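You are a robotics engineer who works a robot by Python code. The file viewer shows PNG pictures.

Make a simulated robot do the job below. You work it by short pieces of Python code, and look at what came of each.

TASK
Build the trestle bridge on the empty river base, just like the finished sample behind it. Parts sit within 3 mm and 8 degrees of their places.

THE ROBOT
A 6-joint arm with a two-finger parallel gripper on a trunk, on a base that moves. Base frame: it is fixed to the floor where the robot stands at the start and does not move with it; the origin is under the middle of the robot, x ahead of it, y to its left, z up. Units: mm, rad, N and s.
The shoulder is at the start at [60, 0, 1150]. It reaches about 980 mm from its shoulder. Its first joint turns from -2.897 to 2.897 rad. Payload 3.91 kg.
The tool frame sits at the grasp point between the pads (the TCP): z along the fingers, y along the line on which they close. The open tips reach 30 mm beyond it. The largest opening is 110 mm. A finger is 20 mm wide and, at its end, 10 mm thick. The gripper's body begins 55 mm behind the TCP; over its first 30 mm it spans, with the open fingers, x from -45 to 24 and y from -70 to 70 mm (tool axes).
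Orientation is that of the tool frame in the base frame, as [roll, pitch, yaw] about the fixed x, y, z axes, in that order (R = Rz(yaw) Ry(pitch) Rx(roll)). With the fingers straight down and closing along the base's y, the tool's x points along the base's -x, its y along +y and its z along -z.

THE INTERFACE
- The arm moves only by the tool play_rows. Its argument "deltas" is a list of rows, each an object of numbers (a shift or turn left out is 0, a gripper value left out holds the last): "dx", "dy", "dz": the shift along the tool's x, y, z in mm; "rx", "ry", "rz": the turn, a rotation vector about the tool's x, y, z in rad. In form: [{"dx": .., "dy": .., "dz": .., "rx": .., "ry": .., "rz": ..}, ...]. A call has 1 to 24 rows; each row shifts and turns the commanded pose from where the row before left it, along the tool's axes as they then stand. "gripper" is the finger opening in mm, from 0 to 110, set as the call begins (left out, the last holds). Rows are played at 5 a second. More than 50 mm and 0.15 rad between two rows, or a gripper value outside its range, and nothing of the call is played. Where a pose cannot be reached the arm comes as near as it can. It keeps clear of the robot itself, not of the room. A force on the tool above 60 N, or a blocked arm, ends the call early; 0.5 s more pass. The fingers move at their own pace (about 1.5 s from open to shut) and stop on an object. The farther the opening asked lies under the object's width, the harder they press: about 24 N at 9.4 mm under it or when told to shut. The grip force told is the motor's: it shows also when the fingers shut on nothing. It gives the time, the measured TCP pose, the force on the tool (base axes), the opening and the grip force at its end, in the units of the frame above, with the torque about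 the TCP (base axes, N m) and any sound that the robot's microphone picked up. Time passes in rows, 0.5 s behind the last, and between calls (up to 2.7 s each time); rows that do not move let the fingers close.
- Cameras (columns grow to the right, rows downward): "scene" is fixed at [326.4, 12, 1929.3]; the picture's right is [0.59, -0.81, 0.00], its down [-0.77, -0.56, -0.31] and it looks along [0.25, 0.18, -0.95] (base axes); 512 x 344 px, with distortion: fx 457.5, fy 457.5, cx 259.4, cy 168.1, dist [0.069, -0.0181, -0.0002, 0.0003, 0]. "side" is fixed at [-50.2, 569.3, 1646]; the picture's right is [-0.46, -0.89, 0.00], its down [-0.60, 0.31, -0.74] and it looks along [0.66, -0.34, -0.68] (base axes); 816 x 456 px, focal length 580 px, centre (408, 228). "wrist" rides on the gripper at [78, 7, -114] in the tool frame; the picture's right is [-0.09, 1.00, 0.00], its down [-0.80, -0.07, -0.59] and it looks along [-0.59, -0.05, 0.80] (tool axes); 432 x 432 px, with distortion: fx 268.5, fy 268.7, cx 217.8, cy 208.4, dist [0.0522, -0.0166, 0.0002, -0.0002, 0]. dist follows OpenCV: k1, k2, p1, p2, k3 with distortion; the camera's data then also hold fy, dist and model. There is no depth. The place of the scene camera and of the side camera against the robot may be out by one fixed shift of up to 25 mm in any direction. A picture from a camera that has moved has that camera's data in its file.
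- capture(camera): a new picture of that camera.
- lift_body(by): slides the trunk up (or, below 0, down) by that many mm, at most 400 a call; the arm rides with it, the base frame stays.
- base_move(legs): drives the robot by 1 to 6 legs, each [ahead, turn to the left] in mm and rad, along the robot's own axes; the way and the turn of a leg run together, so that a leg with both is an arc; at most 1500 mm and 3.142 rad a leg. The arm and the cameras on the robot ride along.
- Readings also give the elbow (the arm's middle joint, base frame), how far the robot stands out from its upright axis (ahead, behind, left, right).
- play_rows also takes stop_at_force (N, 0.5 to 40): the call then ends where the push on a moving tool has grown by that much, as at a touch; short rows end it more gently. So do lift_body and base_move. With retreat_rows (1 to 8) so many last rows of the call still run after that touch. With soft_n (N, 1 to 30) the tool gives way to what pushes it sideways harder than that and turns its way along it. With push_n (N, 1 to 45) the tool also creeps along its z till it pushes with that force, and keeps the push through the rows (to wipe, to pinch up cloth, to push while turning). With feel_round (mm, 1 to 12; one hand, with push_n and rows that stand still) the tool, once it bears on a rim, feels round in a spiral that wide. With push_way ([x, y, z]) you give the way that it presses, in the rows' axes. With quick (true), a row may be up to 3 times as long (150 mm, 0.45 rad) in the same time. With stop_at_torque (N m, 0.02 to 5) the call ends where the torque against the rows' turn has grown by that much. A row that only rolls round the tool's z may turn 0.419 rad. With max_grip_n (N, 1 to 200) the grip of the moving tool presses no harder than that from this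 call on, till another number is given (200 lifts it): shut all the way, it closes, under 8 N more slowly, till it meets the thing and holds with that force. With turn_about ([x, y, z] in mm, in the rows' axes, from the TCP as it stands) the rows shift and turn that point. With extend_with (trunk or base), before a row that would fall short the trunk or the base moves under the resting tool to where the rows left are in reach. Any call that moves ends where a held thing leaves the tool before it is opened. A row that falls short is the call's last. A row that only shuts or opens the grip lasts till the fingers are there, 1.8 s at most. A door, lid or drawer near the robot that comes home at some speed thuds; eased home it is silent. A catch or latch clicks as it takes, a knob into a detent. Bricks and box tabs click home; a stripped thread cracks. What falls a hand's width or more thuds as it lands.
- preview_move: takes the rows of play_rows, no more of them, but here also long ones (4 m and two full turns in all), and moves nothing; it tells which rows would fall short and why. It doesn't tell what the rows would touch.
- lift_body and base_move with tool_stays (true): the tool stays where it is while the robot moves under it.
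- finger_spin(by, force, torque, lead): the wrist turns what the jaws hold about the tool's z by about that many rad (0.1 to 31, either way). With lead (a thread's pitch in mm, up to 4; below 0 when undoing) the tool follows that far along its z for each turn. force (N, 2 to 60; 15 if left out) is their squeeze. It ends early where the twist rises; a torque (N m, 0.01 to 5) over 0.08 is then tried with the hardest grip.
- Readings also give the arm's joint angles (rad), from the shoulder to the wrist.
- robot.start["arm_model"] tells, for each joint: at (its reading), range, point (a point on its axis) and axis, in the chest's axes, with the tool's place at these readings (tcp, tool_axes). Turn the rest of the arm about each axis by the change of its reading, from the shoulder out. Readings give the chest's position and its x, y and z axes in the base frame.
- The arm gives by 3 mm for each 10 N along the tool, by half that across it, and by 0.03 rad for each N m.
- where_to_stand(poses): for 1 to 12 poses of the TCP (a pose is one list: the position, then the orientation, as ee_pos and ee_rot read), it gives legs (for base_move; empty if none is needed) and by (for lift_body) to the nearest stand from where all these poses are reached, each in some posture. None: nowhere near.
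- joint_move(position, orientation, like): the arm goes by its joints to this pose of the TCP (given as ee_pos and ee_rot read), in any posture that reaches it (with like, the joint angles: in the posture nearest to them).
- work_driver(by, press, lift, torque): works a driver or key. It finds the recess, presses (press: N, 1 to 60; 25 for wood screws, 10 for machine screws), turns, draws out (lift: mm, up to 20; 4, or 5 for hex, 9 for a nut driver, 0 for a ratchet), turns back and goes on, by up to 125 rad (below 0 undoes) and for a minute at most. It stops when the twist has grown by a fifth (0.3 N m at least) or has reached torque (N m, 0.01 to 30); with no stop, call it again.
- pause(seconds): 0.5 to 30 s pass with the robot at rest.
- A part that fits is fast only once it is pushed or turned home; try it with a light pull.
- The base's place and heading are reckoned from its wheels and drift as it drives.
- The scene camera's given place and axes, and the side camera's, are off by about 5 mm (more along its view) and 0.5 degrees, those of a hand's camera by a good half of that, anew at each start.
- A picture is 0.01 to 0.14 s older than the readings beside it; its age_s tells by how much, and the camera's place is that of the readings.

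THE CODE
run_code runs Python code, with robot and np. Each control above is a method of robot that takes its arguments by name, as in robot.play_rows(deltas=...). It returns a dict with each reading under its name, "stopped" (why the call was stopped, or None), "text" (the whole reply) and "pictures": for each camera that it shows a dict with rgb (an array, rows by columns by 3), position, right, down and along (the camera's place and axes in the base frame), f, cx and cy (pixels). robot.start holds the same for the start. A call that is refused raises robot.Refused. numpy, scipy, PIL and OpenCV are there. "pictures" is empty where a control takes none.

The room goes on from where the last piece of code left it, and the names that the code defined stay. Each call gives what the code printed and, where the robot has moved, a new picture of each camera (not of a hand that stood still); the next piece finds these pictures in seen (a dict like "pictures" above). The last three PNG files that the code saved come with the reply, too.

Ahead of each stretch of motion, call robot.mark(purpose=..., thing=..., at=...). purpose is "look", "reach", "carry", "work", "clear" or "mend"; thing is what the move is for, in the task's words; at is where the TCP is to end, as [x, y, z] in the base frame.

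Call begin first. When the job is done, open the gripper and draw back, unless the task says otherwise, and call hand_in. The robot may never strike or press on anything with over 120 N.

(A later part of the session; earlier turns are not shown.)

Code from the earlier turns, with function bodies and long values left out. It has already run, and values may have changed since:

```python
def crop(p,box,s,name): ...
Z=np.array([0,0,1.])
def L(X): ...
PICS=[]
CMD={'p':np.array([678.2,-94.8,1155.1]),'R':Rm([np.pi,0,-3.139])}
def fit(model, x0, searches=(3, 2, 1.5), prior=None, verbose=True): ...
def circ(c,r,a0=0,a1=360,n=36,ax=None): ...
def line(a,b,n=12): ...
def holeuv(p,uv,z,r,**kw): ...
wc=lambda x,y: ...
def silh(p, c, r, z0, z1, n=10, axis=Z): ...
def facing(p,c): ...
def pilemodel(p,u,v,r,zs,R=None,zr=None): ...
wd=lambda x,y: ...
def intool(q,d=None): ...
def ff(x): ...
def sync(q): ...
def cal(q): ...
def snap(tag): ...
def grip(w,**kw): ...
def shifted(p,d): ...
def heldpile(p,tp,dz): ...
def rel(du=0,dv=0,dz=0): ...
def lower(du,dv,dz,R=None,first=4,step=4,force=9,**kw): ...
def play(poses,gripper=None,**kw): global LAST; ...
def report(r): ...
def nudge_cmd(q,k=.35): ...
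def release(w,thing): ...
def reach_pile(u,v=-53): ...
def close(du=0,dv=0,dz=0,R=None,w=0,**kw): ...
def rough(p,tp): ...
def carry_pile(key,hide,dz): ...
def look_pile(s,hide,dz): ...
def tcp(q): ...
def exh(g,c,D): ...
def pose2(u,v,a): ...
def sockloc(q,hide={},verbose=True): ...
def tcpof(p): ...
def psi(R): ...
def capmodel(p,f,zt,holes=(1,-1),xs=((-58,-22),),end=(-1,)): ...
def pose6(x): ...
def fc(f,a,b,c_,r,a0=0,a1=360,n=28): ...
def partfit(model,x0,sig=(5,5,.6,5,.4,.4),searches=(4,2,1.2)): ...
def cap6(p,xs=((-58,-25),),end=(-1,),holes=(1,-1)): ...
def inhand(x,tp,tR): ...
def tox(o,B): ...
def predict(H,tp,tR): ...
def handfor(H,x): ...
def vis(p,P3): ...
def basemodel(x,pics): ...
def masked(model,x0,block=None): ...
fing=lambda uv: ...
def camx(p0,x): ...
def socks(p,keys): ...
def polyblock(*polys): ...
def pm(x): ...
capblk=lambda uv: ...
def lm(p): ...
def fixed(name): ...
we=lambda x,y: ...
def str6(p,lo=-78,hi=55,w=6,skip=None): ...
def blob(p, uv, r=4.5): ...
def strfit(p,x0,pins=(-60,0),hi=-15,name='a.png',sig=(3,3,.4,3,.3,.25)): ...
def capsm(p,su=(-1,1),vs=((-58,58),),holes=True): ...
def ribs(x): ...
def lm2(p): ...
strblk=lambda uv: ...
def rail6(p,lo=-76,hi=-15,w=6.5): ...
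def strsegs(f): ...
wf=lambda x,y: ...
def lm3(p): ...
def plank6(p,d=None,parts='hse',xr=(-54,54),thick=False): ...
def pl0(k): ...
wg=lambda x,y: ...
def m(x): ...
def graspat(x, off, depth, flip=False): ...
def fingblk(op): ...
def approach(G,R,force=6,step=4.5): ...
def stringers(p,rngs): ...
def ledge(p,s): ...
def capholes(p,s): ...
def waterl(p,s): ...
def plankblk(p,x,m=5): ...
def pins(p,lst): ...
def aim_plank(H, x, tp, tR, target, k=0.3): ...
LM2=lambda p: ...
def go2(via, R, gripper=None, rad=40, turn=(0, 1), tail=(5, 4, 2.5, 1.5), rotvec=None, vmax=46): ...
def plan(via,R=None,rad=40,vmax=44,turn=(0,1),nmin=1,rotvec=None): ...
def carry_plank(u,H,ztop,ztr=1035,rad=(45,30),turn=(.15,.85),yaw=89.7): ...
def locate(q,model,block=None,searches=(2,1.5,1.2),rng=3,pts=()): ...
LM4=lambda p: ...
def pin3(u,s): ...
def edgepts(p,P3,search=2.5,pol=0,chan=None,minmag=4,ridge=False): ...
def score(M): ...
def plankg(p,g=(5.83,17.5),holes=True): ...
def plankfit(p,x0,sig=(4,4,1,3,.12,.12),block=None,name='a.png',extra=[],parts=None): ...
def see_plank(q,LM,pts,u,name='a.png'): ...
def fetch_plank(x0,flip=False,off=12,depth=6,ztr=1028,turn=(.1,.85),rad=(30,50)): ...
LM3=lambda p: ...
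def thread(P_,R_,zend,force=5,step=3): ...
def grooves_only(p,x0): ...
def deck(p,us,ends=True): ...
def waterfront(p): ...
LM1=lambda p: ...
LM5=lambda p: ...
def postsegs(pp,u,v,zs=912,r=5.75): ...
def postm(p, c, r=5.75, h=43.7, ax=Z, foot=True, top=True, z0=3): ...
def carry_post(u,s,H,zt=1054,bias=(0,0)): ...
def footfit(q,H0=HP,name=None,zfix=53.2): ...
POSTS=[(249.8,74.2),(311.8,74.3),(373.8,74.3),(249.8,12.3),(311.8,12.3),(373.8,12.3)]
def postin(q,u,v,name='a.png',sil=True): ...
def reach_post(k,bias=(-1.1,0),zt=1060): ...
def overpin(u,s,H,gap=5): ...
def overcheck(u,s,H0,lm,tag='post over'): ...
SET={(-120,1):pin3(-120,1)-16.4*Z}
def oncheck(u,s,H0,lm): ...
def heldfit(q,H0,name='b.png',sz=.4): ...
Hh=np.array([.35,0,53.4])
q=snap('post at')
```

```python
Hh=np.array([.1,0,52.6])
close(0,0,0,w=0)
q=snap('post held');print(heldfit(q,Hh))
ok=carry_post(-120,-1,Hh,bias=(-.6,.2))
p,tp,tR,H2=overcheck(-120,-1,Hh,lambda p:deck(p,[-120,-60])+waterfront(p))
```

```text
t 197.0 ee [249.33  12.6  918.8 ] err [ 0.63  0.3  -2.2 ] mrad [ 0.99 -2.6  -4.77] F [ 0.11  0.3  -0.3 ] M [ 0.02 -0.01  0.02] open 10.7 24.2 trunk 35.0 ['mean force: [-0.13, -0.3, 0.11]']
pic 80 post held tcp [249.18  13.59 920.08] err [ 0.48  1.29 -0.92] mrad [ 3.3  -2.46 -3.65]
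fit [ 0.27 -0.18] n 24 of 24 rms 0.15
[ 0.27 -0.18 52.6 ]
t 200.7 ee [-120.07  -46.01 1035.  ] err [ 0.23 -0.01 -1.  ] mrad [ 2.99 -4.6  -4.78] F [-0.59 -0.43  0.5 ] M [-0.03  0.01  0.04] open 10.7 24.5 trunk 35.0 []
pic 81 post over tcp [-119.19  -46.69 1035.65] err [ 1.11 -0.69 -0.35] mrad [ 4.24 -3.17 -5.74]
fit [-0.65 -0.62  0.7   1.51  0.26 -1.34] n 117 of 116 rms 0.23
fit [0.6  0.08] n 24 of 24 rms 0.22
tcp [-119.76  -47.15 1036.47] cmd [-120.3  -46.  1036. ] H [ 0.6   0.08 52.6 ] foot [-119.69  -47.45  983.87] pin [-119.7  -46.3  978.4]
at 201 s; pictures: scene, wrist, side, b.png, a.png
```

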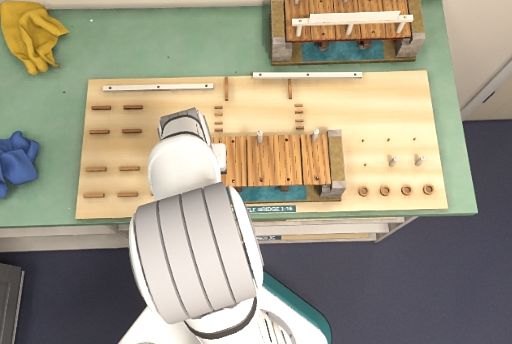

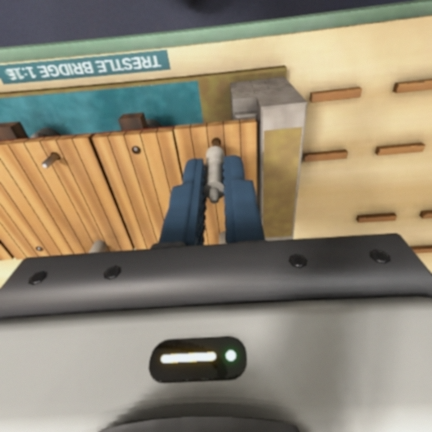

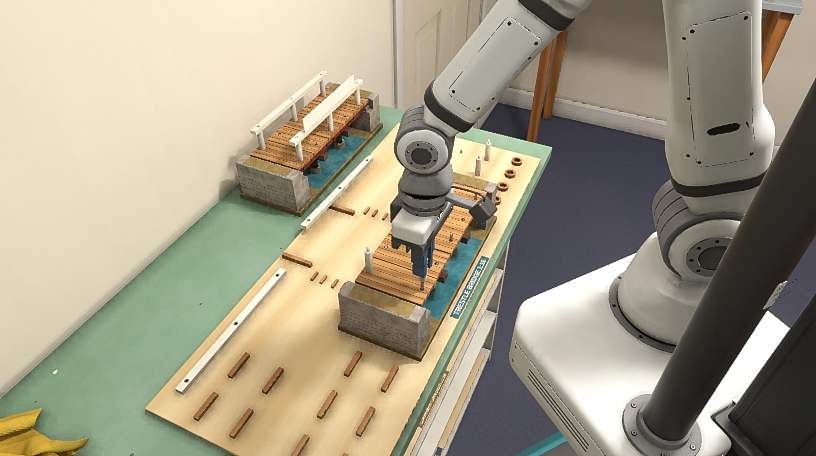

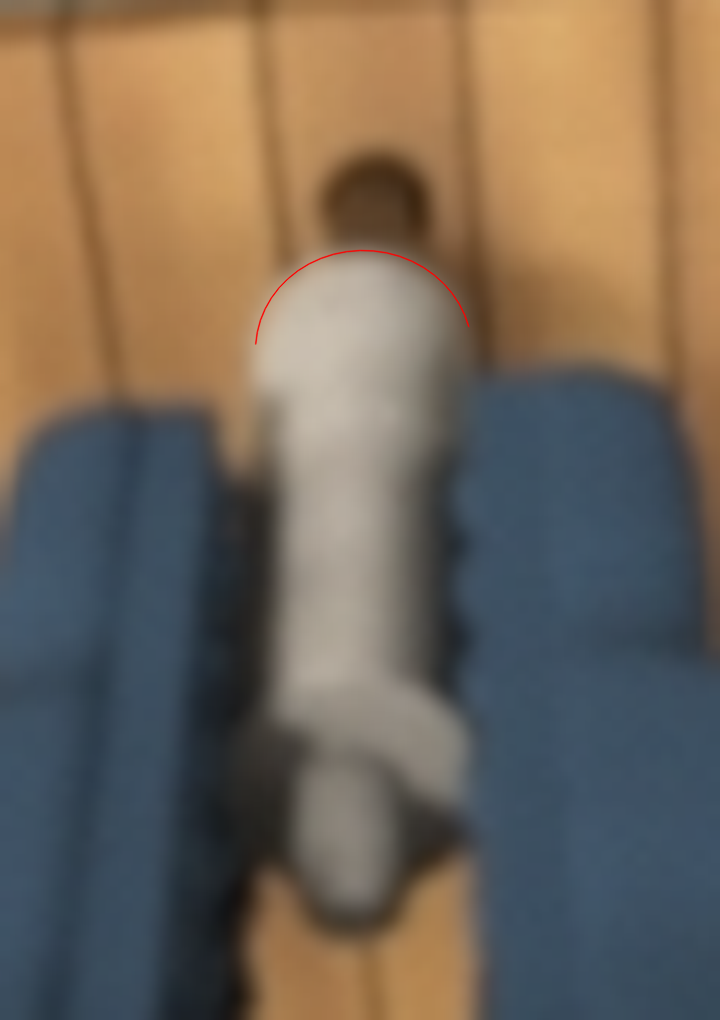

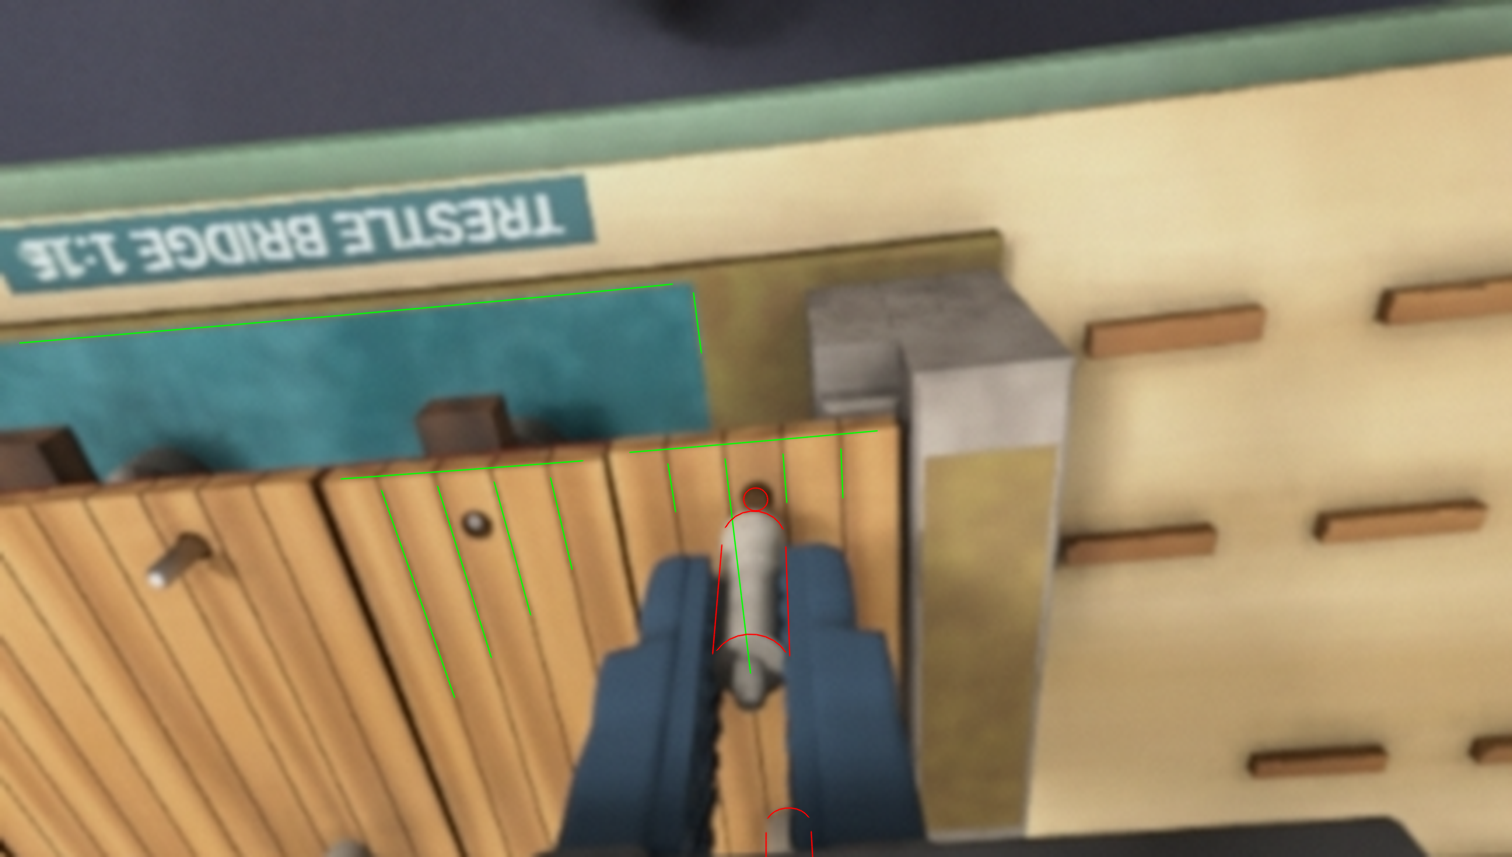

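```python
ok=lower(-.1,.6,22.3,first=2.5,step=3.5,force=6)
p,tp,tR=oncheck(-120,-1,Hh,lambda p:deck(p,[-120,-60])+waterfront(p))
```

```text
t 202.9 ee [-120.32  -44.55 1014.1 ] err [0.08 0.85 0.4 ] mrad [ 2.99 -4.6  -4.78] F [0.37 0.47 1.1 ] M [0.04 0.03 0.01] open 10.7 24.1 trunk 35.0 ["stopped in row 7: the force on the tool changed by as much as was asked; the commanded pose now lies on the row's line, as far along as the tool got"]
cmd now [-120.4  -45.4 1015.1]
pic 82 post on tcp [-119.44  -45.25 1015.01] err [ 0.96  0.15 -0.09] mrad [ 3.84 -1.97 -5.74]
fit [-0.54 -0.64 -0.97  0.92 -0.22 -1.38] n 101 of 98 rms 0.26
fit [ 0.39 -0.21] n 23 of 24 rms 0.36
tcp [-119.84  -45.79 1014.12] cmd [-120.4  -45.4 1015.1] H [ 0.39 -0.21 52.6 ] foot [-119.52  -45.93  961.52] pin [-119.7  -46.3  978.4]
at 203 s; pictures: scene, wrist, side, a.png
```

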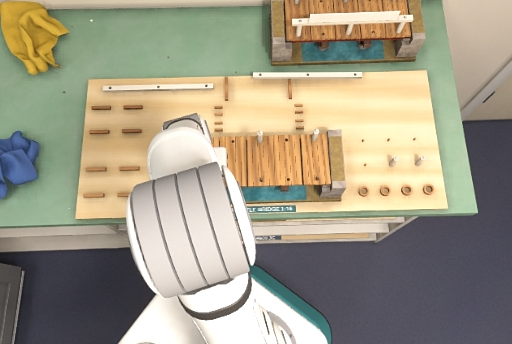

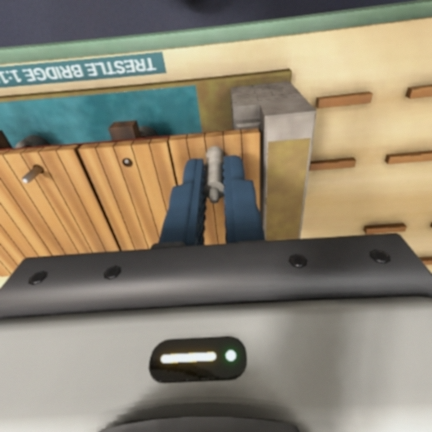

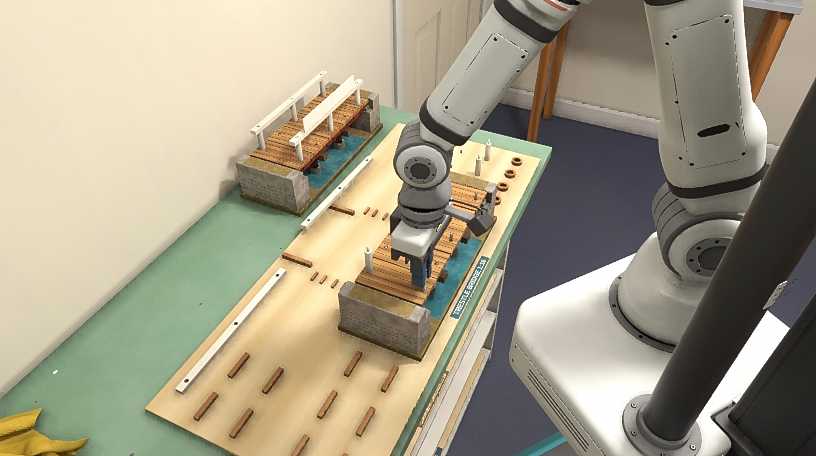

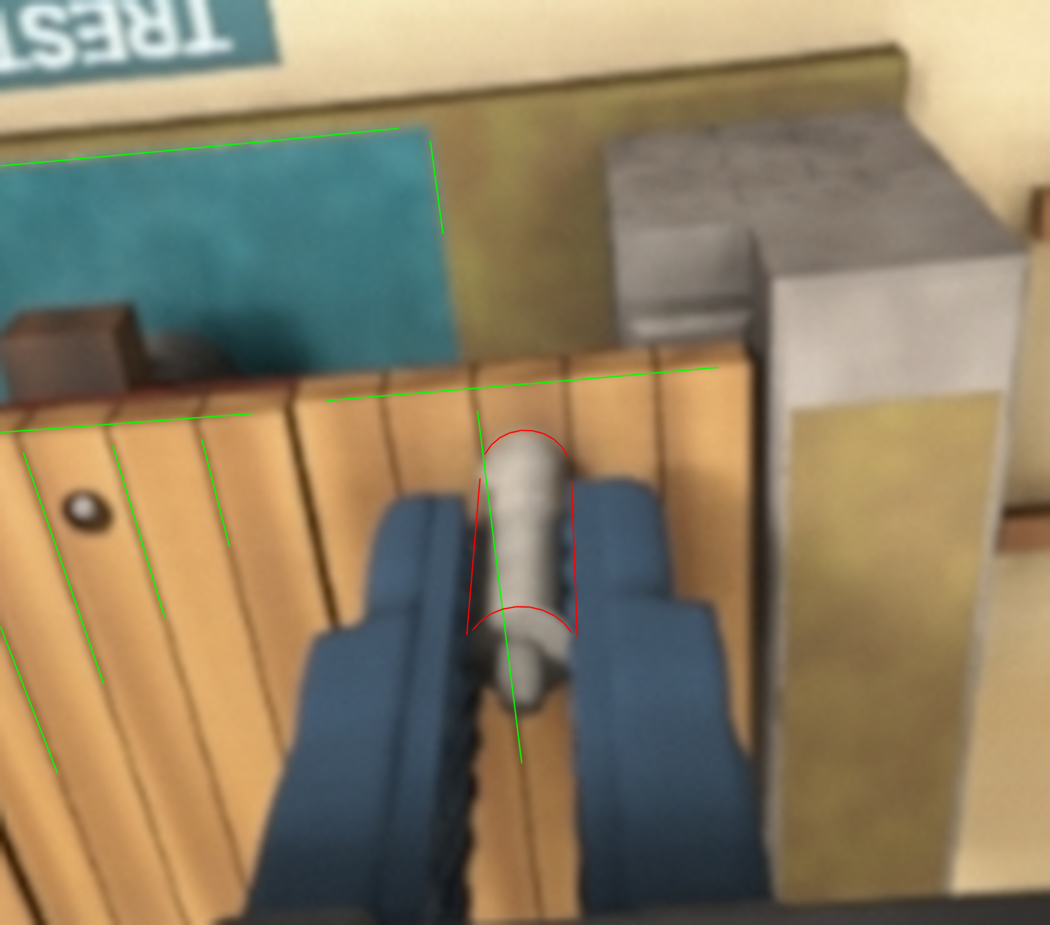

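```python
SET[-120,-1]=pin3(-120,-1)-16.4*Z
CMD['p']=CMD['p']+Z*(1014.2-L(CMD['p'])[2])
release(25,'post')
ok=reach_post(4,bias=(-.9,0))
q=snap('post at');H=postin(q,*POSTS[4])
```

```text
t 203.5 ee [-120.32  -44.55 1013.8 ] err [ 0.08  0.85 -0.4 ] mrad [ 2.99 -4.6  -4.78] F [-0.07  0.56  0.3 ] M [ 0.01  0.02 -0.03] open 25.6 0.1 trunk 35.0 ['mean force: [-0.38, -0.12, 0.31]']
t 207.8 ee [311.72  13.27 922.1 ] err [0.82 0.97 1.1 ] mrad [ 0.99 -4.6  -4.77] F [ 0.21 -0.54  0.1 ] M [-0.04  0.02 -0.02] open 25.6 0.1 trunk 35.0 []
pic 83 post at tcp [312.37  13.28 921.92] err [1.47 0.98 0.92] mrad [ 3.69 -3.77 -5.83]
fit [312.43  11.84 868.3 ] n 64 of 64 rms 0.38
foot in tool [ 1.64  0.14 53.61]
at 208 s; pictures: scene, wrist, side, a.png
```

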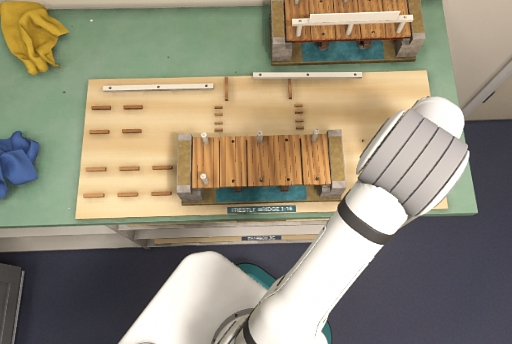

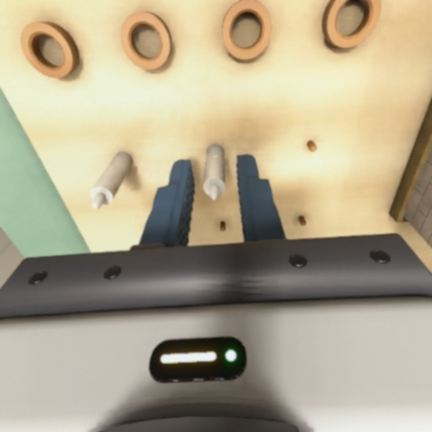

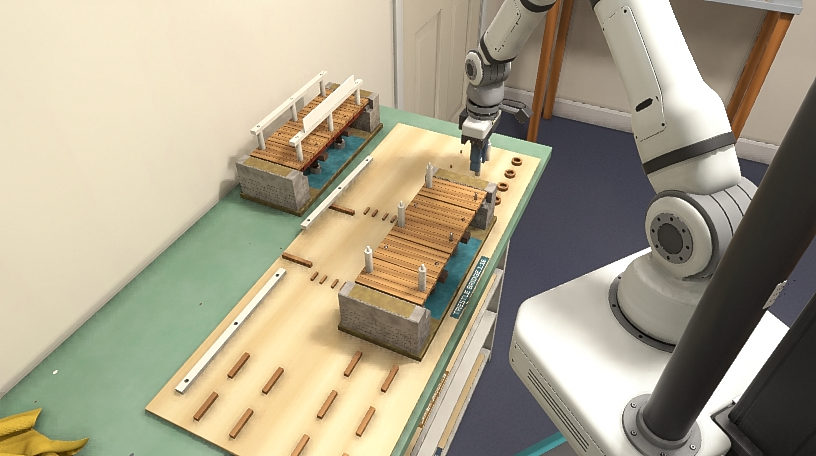

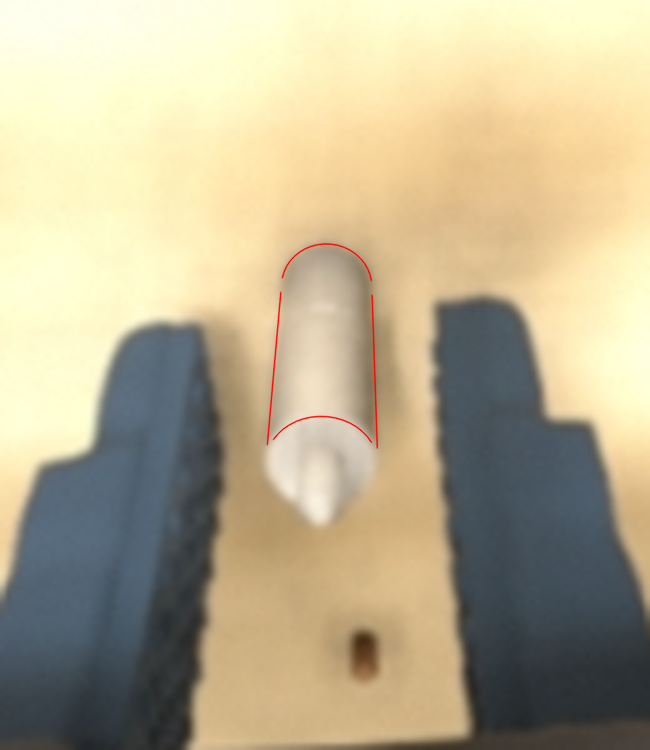

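```python
Hh=np.array([1.4,0,53.6])
close(0,0,0,w=0)
q=snap('post held');Hx=heldfit(q,Hh);print(Hx);Hh[0]=(Hh[0]+Hx[0])/2
ok=carry_post(0,-1,Hh,bias=(-1.1,.4))
p,tp,tR,H2=overcheck(0,-1,Hh,lambda p:deck(p,[-60,0,60])+waterfront(p))
```

```text
t 208.6 ee [311.98  13.45 922.  ] err [1.08 1.15 1.  ] mrad [ 0.99 -4.6  -4.77] F [ 0.37  0.47 -0.3 ] M [ 0.01 -0.01  0.01] open 10.7 23.9 trunk 35.0 ['mean force: [-0.14, -0.16, 0.26]']
pic 84 post held tcp [312.29  12.53 921.51] err [1.39 0.23 0.51] mrad [ 2.45 -2.55 -4.75]
fit [0.65 0.24] n 24 of 24 rms 0.25
[ 0.65  0.24 53.6 ]
t 212.3 ee [  -0.12  -44.81 1036.9 ] err [ 0.68  0.06 -0.1 ] mrad [ 2.99 -4.6  -4.78] F [ 0.45  0.41 -0.8 ] M [0.01 0.   0.  ] open 10.7 23.6 trunk 35.0 []
pic 85 post over tcp [  -0.08  -45.43 1037.39] err [ 0.72 -0.55  0.39] mrad [ 2.23 -2.56 -4.54]
fit [0. 0. 0. 0. 0. 0.] n 202 of 198 rms 0.36
fit [0.89 0.17] n 24 of 24 rms 0.26
tcp [  -0.08  -45.43 1037.39] cmd [  -0.8   -44.88 1037.  ] H [ 0.89  0.17 53.6 ] foot [ -0.11 -46.2  983.79] pin [  0.3 -46.3 978.4]
at 212 s; pictures: scene, wrist, side, b.png, a.png
```

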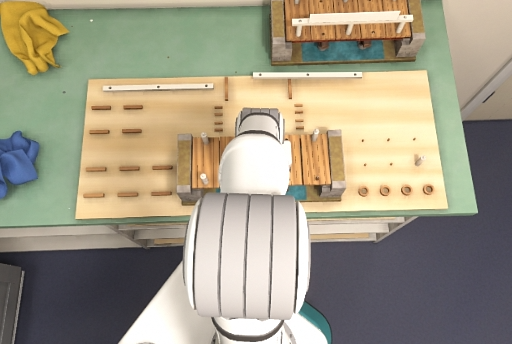

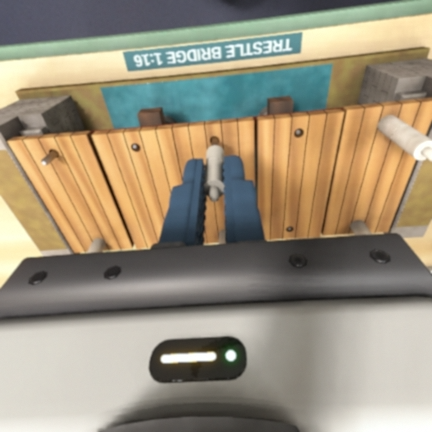

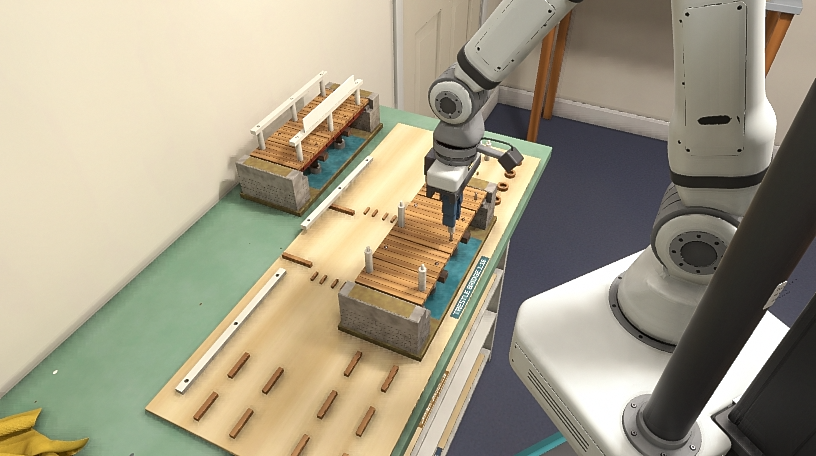

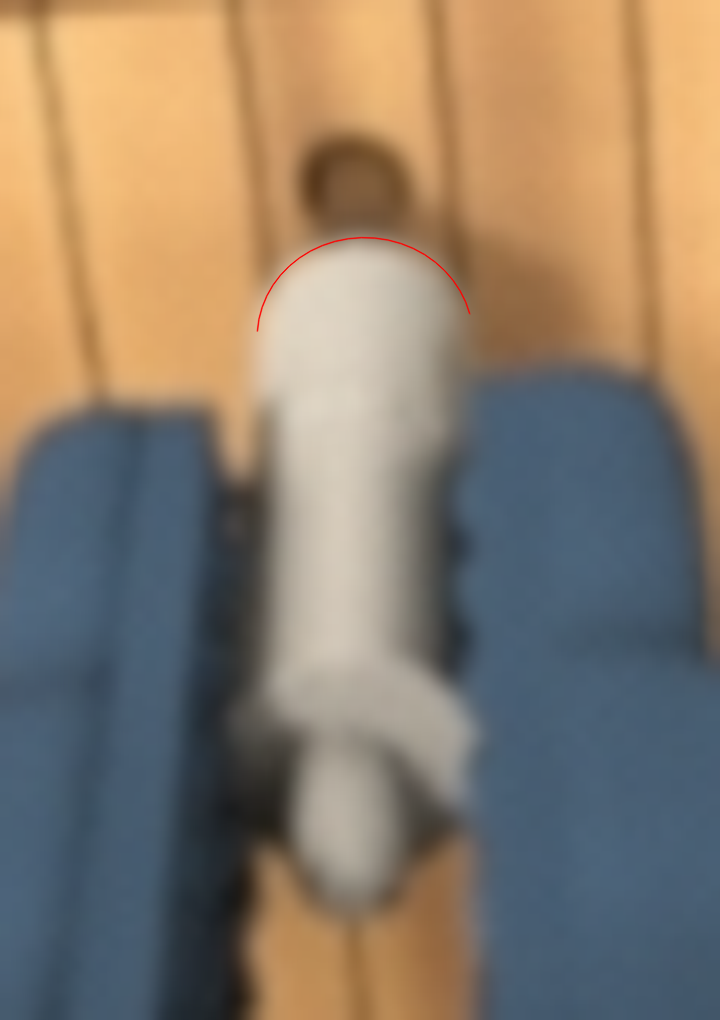

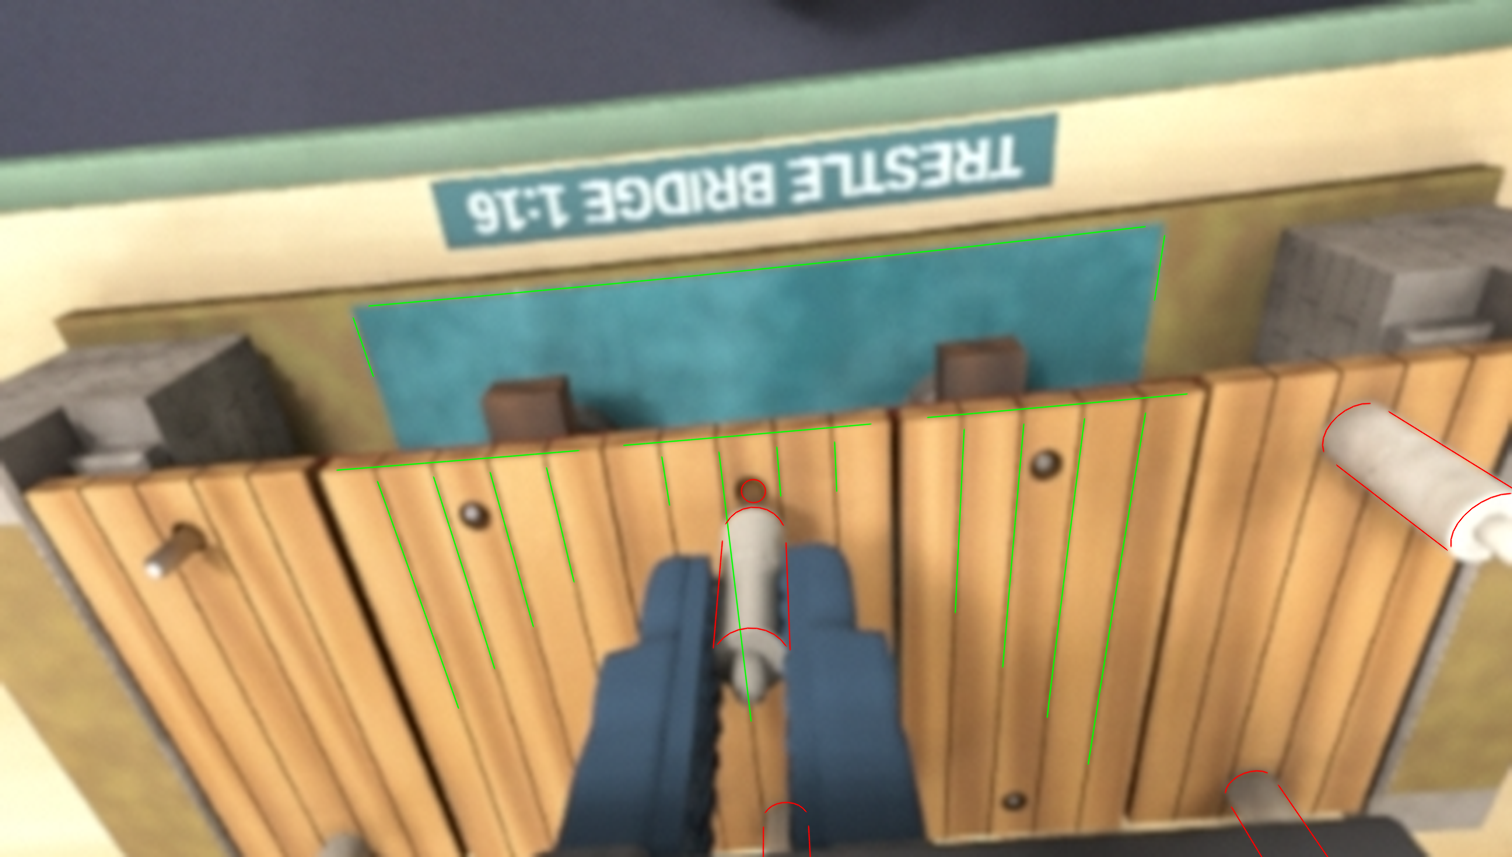

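```python
lm=lambda p:deck(p,[-60,0,60])+waterfront(p)
p,tp,tR=locate(PICS[-1],lm,fingblk(11),rng=2.9)
F=L(tp+tR@np.array([.8,.1,53.6]));e=L(pin3(0,-1))-F;print(F,e)
assert max(abs(e[:2]))<1.5
ok=lower(e[0]*.7,e[1]*.6,F[2]-962+.5,first=2.5,step=3.5,force=6)
p,tp,tR=oncheck(0,-1,Hh,lm)
```

```text
fit [-0.49 -1.33  0.36  5.22 -1.2  -2.04] n 201 of 198 rms 0.2
[ -0.17 -46.59 984.57] [ 0.47  0.29 -6.17]
t 214.5 ee [  -0.08  -43.95 1014.4 ] err [0.39 0.75 0.47] mrad [ 0.99 -4.6  -4.77] F [ 0.58 -0.07 -0.1 ] M [0.   0.   0.03] open 10.7 23.8 trunk 35.0 ["stopped in row 7: the force on the tool changed by as much as was asked; the commanded pose now lies on the row's line, as far along as the tool got"]
cmd now [  -0.47  -44.7  1015.38]
pic 86 post on tcp [   0.12  -45.38 1015.88] err [ 0.59 -0.68  0.49] mrad [ 3.31 -2.54 -6.17]
fit [0. 0. 0. 0. 0. 0.] n 178 of 174 rms 0.46
fit [ 0.64 -0.13] n 24 of 24 rms 0.34
tcp [   0.13  -45.38 1015.88] cmd [  -0.47  -44.7  1015.38] H [ 0.64 -0.13 53.6 ] foot [  0.39 -45.85 962.28] pin [  0.3 -46.3 978.4]
at 215 s; pictures: scene, wrist, side, a.png
```

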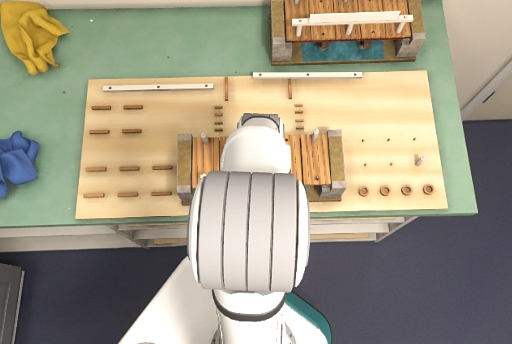

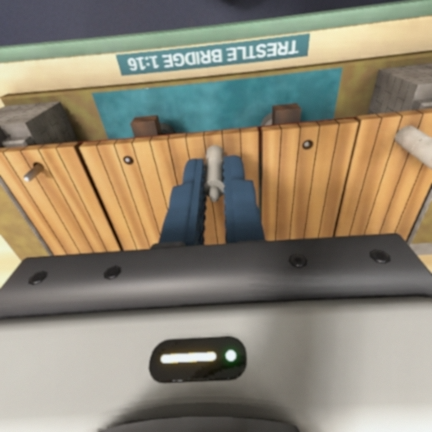

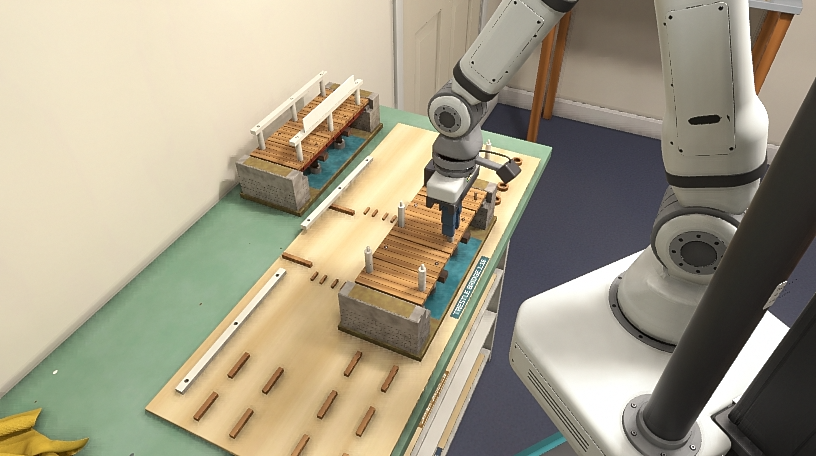

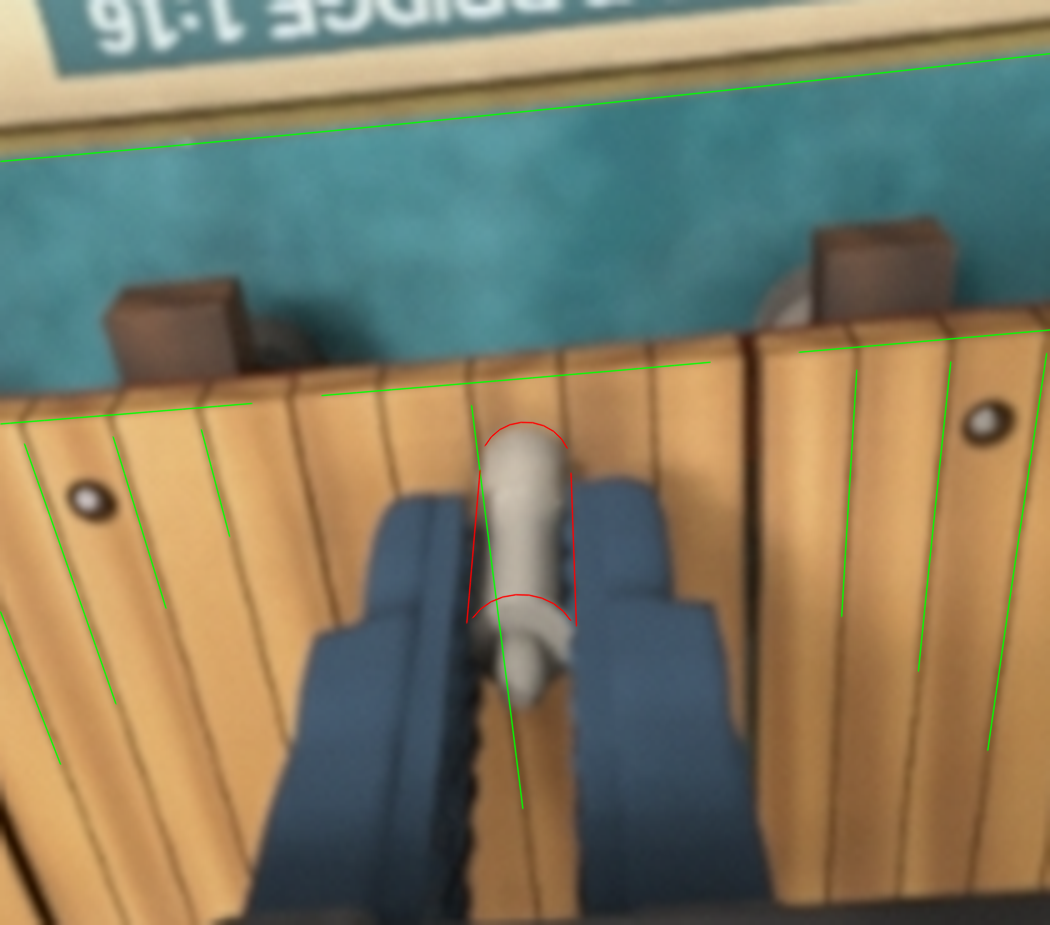

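```python
_loc0=locate
def locate(q,model,block=None,searches=(2,1.5,1.2),rng=2.9,pts=()):return _loc0(q,model,block,searches,rng,pts)
SET[0,-1]=pin3(0,-1)-16.4*Z
release(25,'post')
ok=reach_post(5,bias=(-.9,-.3))
q=snap('post at');H=postin(q,*POSTS[5])
```

```text
t 215.3 ee [  -0.02  -43.88 1014.2 ] err [ 0.45  0.82 -1.18] mrad [ 0.99 -4.6  -4.77] F [-0.71 -0.59 -0.1 ] M [-0.02  0.01  0.  ] open 25.7 0.1 trunk 35.0 ['mean force: [0.09, 0.04, 0.43]']
t 219.4 ee [374.39  12.21 921.4 ] err [1.49 0.21 0.4 ] mrad [ 0.99 -2.6  -4.77] F [0.26 0.17 0.5 ] M [-0.04 -0.01 -0.01] open 25.7 0.0 trunk 35.0 []
pic 87 post at tcp [375.31  11.21 921.39] err [ 2.41 -0.79  0.39] mrad [ 0.92 -2.54 -3.63]
fit [374.73  11.56 868.22] n 61 of 64 rms 0.28
foot in tool [-0.3   0.73 53.17]
at 219 s; pictures: scene, wrist, side, a.png
```

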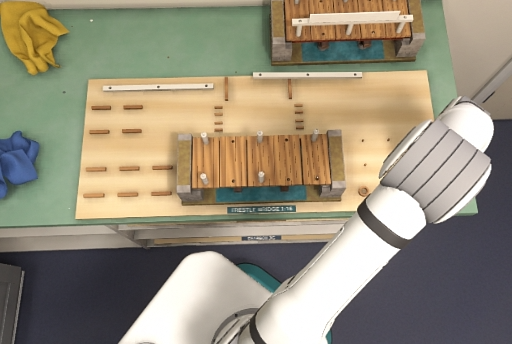

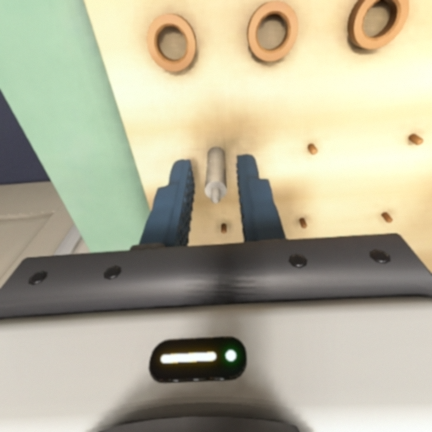

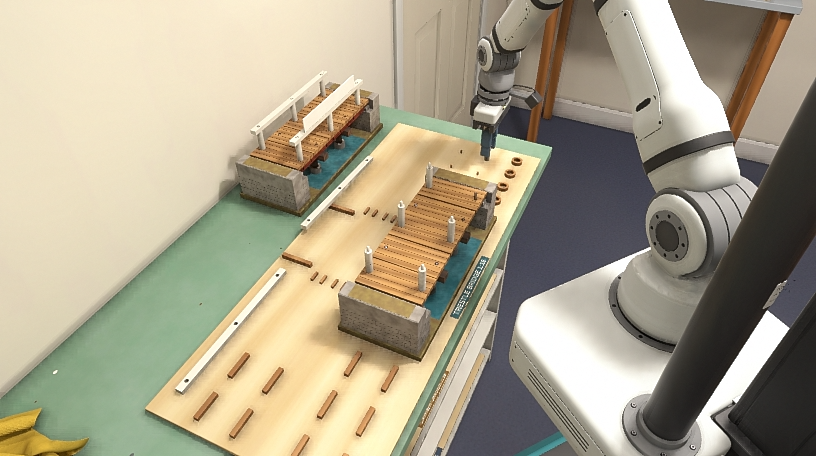

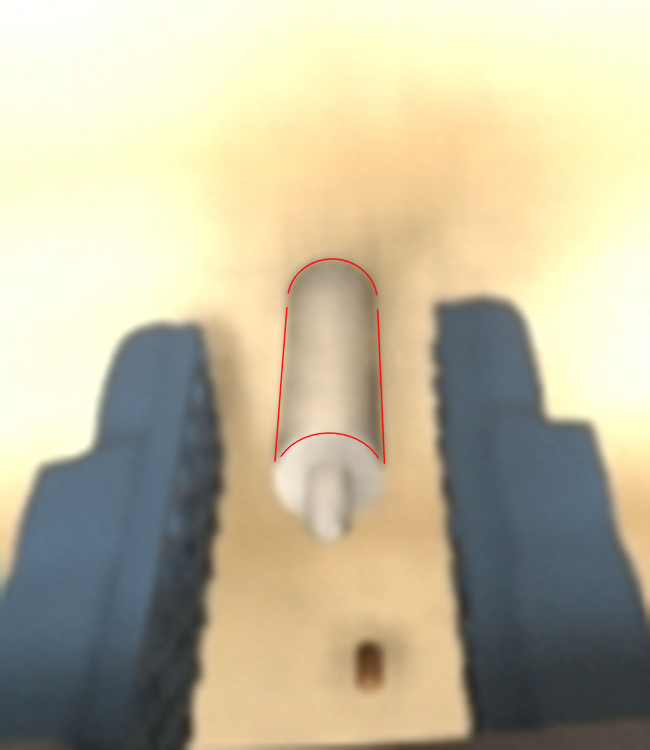

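```python
Hh=np.array([-.4,0,53.2])
close(-.5,0,0,w=0)
q=snap('post held');Hx=heldfit(q,Hh);print(Hx);Hh[0]=(Hh[0]+Hx[0])/2
ok=carry_post(120,-1,Hh,bias=(-1.4,.3))
lm=lambda p:deck(p,[60,120])+waterfront(p)
p,tp,tR,H2=overcheck(120,-1,Hh,lm)
```

```text
t 220.4 ee [374.42  12.57 921.1 ] err [2.02 0.57 0.1 ] mrad [ 0.99 -2.6  -4.77] F [-0.03  0.28  0.8 ] M [ 0.03 -0.01  0.  ] open 10.5 24.1 trunk 35.0 []
pic 88 post held tcp [375.39  11.48 921.07] err [ 2.99 -0.52  0.07] mrad [ 0.7  -2.29 -3.56]
fit [-0.17  0.28] n 24 of 24 rms 0.23
[-0.17  0.28 53.2 ]
t 223.6 ee [ 120.3   -45.77 1036.7 ] err [1.4  0.52 0.1 ] mrad [ 0.99 -2.6  -4.77] F [ 0.5  -0.01  0.4 ] M [-0.01  0.01  0.01] open 10.5 23.9 trunk 35.0 []
pic 89 post over tcp [ 119.56  -46.53 1036.66] err [ 0.66 -0.25  0.06] mrad [ 3.02 -3.14 -4.19]
fit [ 0.33 -0.64 -0.41  0.54 -1.57 -1.87] n 139 of 135 rms 0.17
fit [0.12 0.13] n 24 of 24 rms 0.22
tcp [ 120.21  -47.13 1036.3 ] cmd [ 118.9   -46.28 1036.6 ] H [ 0.12  0.13 53.2 ] foot [120.33 -47.06 983.1 ] pin [120.3 -46.3 978.4]
at 224 s; pictures: scene, wrist, side, b.png, a.png
```

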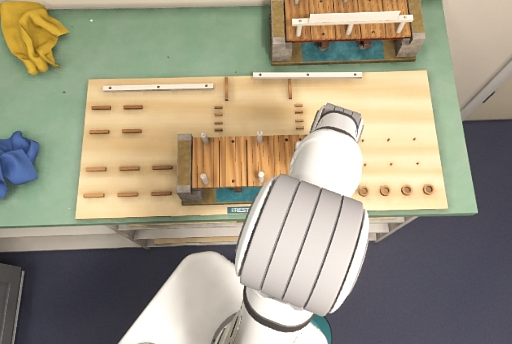

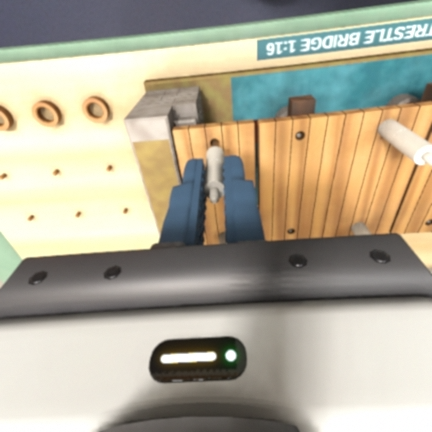

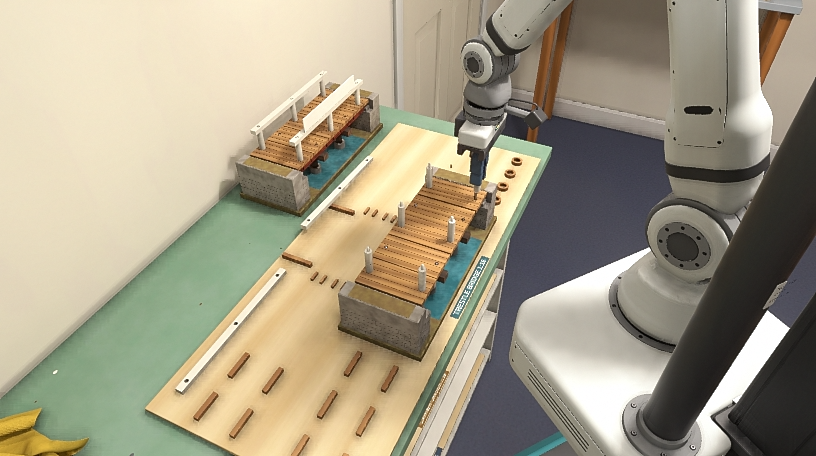

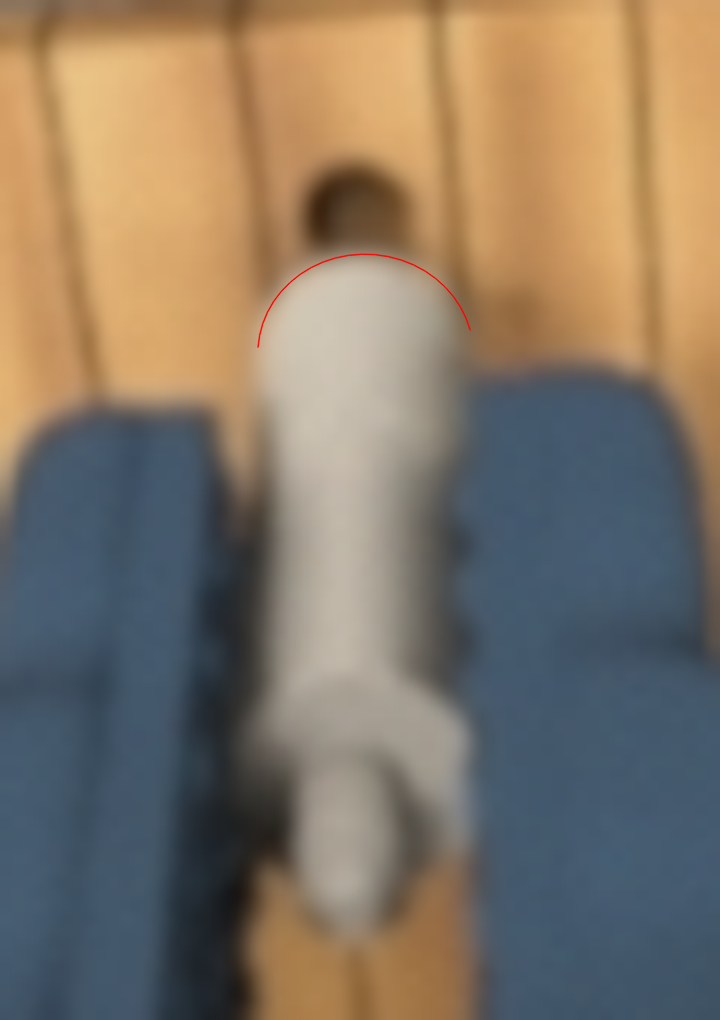

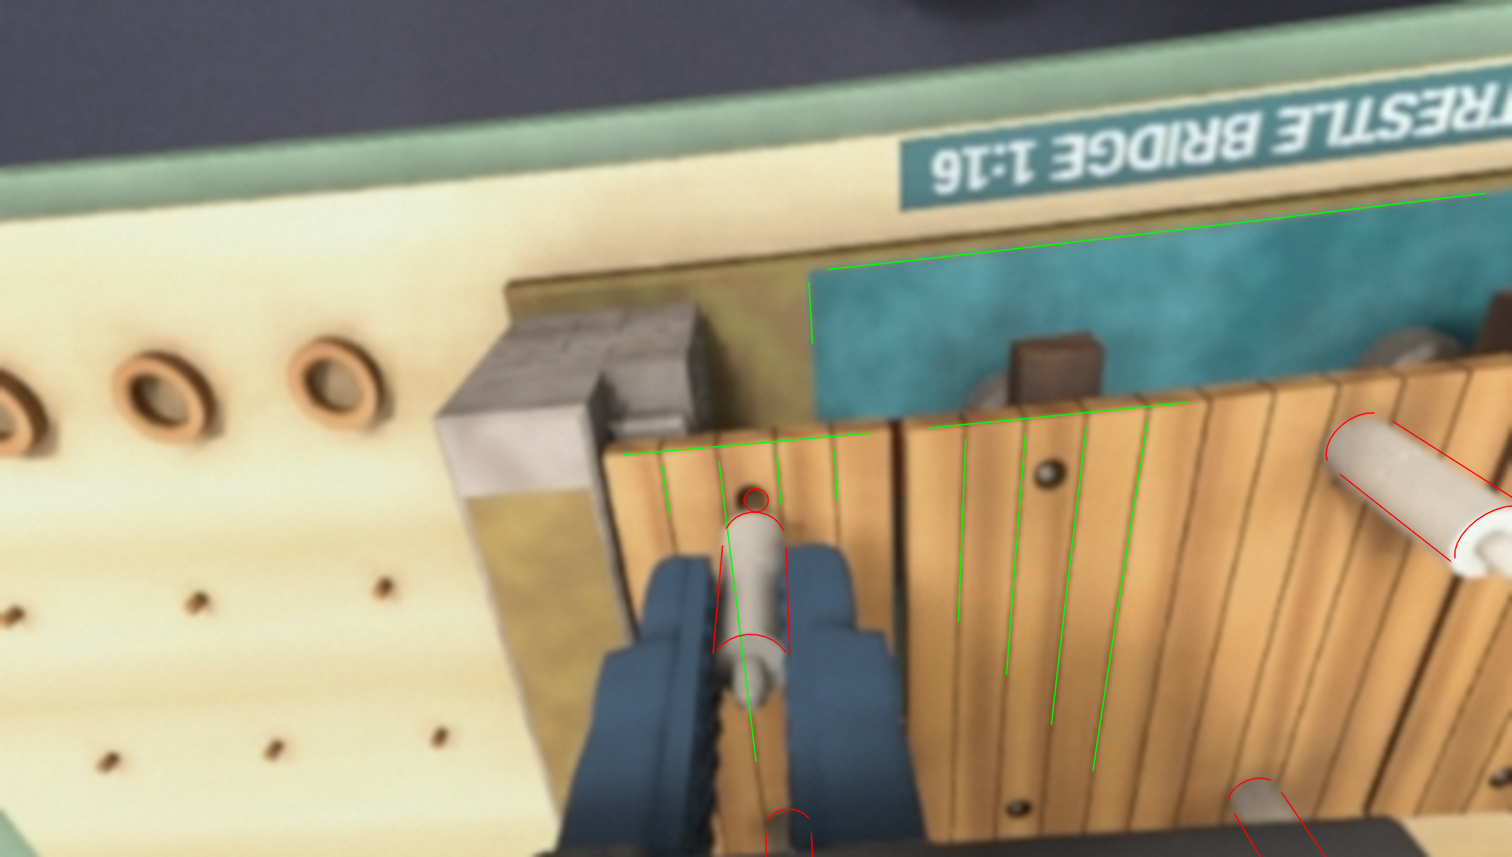

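```python
ok=lower(.3,.3,21.7,first=2.5,step=3.5,force=6)
p,tp,tR=oncheck(120,-1,Hh,lm)
ps=fixed('side');crop(ps,(230,60,520,360),4.5,'b.png')
```

```text
t 225.9 ee [ 119.17  -44.62 1015.1 ] err [-0.03  1.36  0.2 ] mrad [ 0.99 -2.6  -4.77] F [-0.45 -0.41  0.6 ] M [-0.02  0.01  0.01] open 10.5 24.0 trunk 35.0 ["stopped in row 7: the force on the tool changed by as much as was asked; the commanded pose now lies on the row's line, as far along as the tool got"]
cmd now [ 119.2   -45.98 1016.1 ]
pic 90 post on tcp [ 120.39  -45.78 1015.93] err [ 1.19  0.2  -0.17] mrad [ 2.59 -3.3  -4.94]
fit [-0.06 -0.6  -0.67  1.33 -0.43 -1.01] n 122 of 117 rms 0.2
fit [-0.04 -0.04] n 23 of 24 rms 0.31
tcp [ 120.46  -46.24 1015.36] cmd [ 119.2   -45.98 1016.1 ] H [-0.04 -0.04 53.2 ] foot [120.71 -45.99 962.16] pin [120.3 -46.3 978.4]
at 226 s; pictures: scene, wrist, side, a.png, b.png
```

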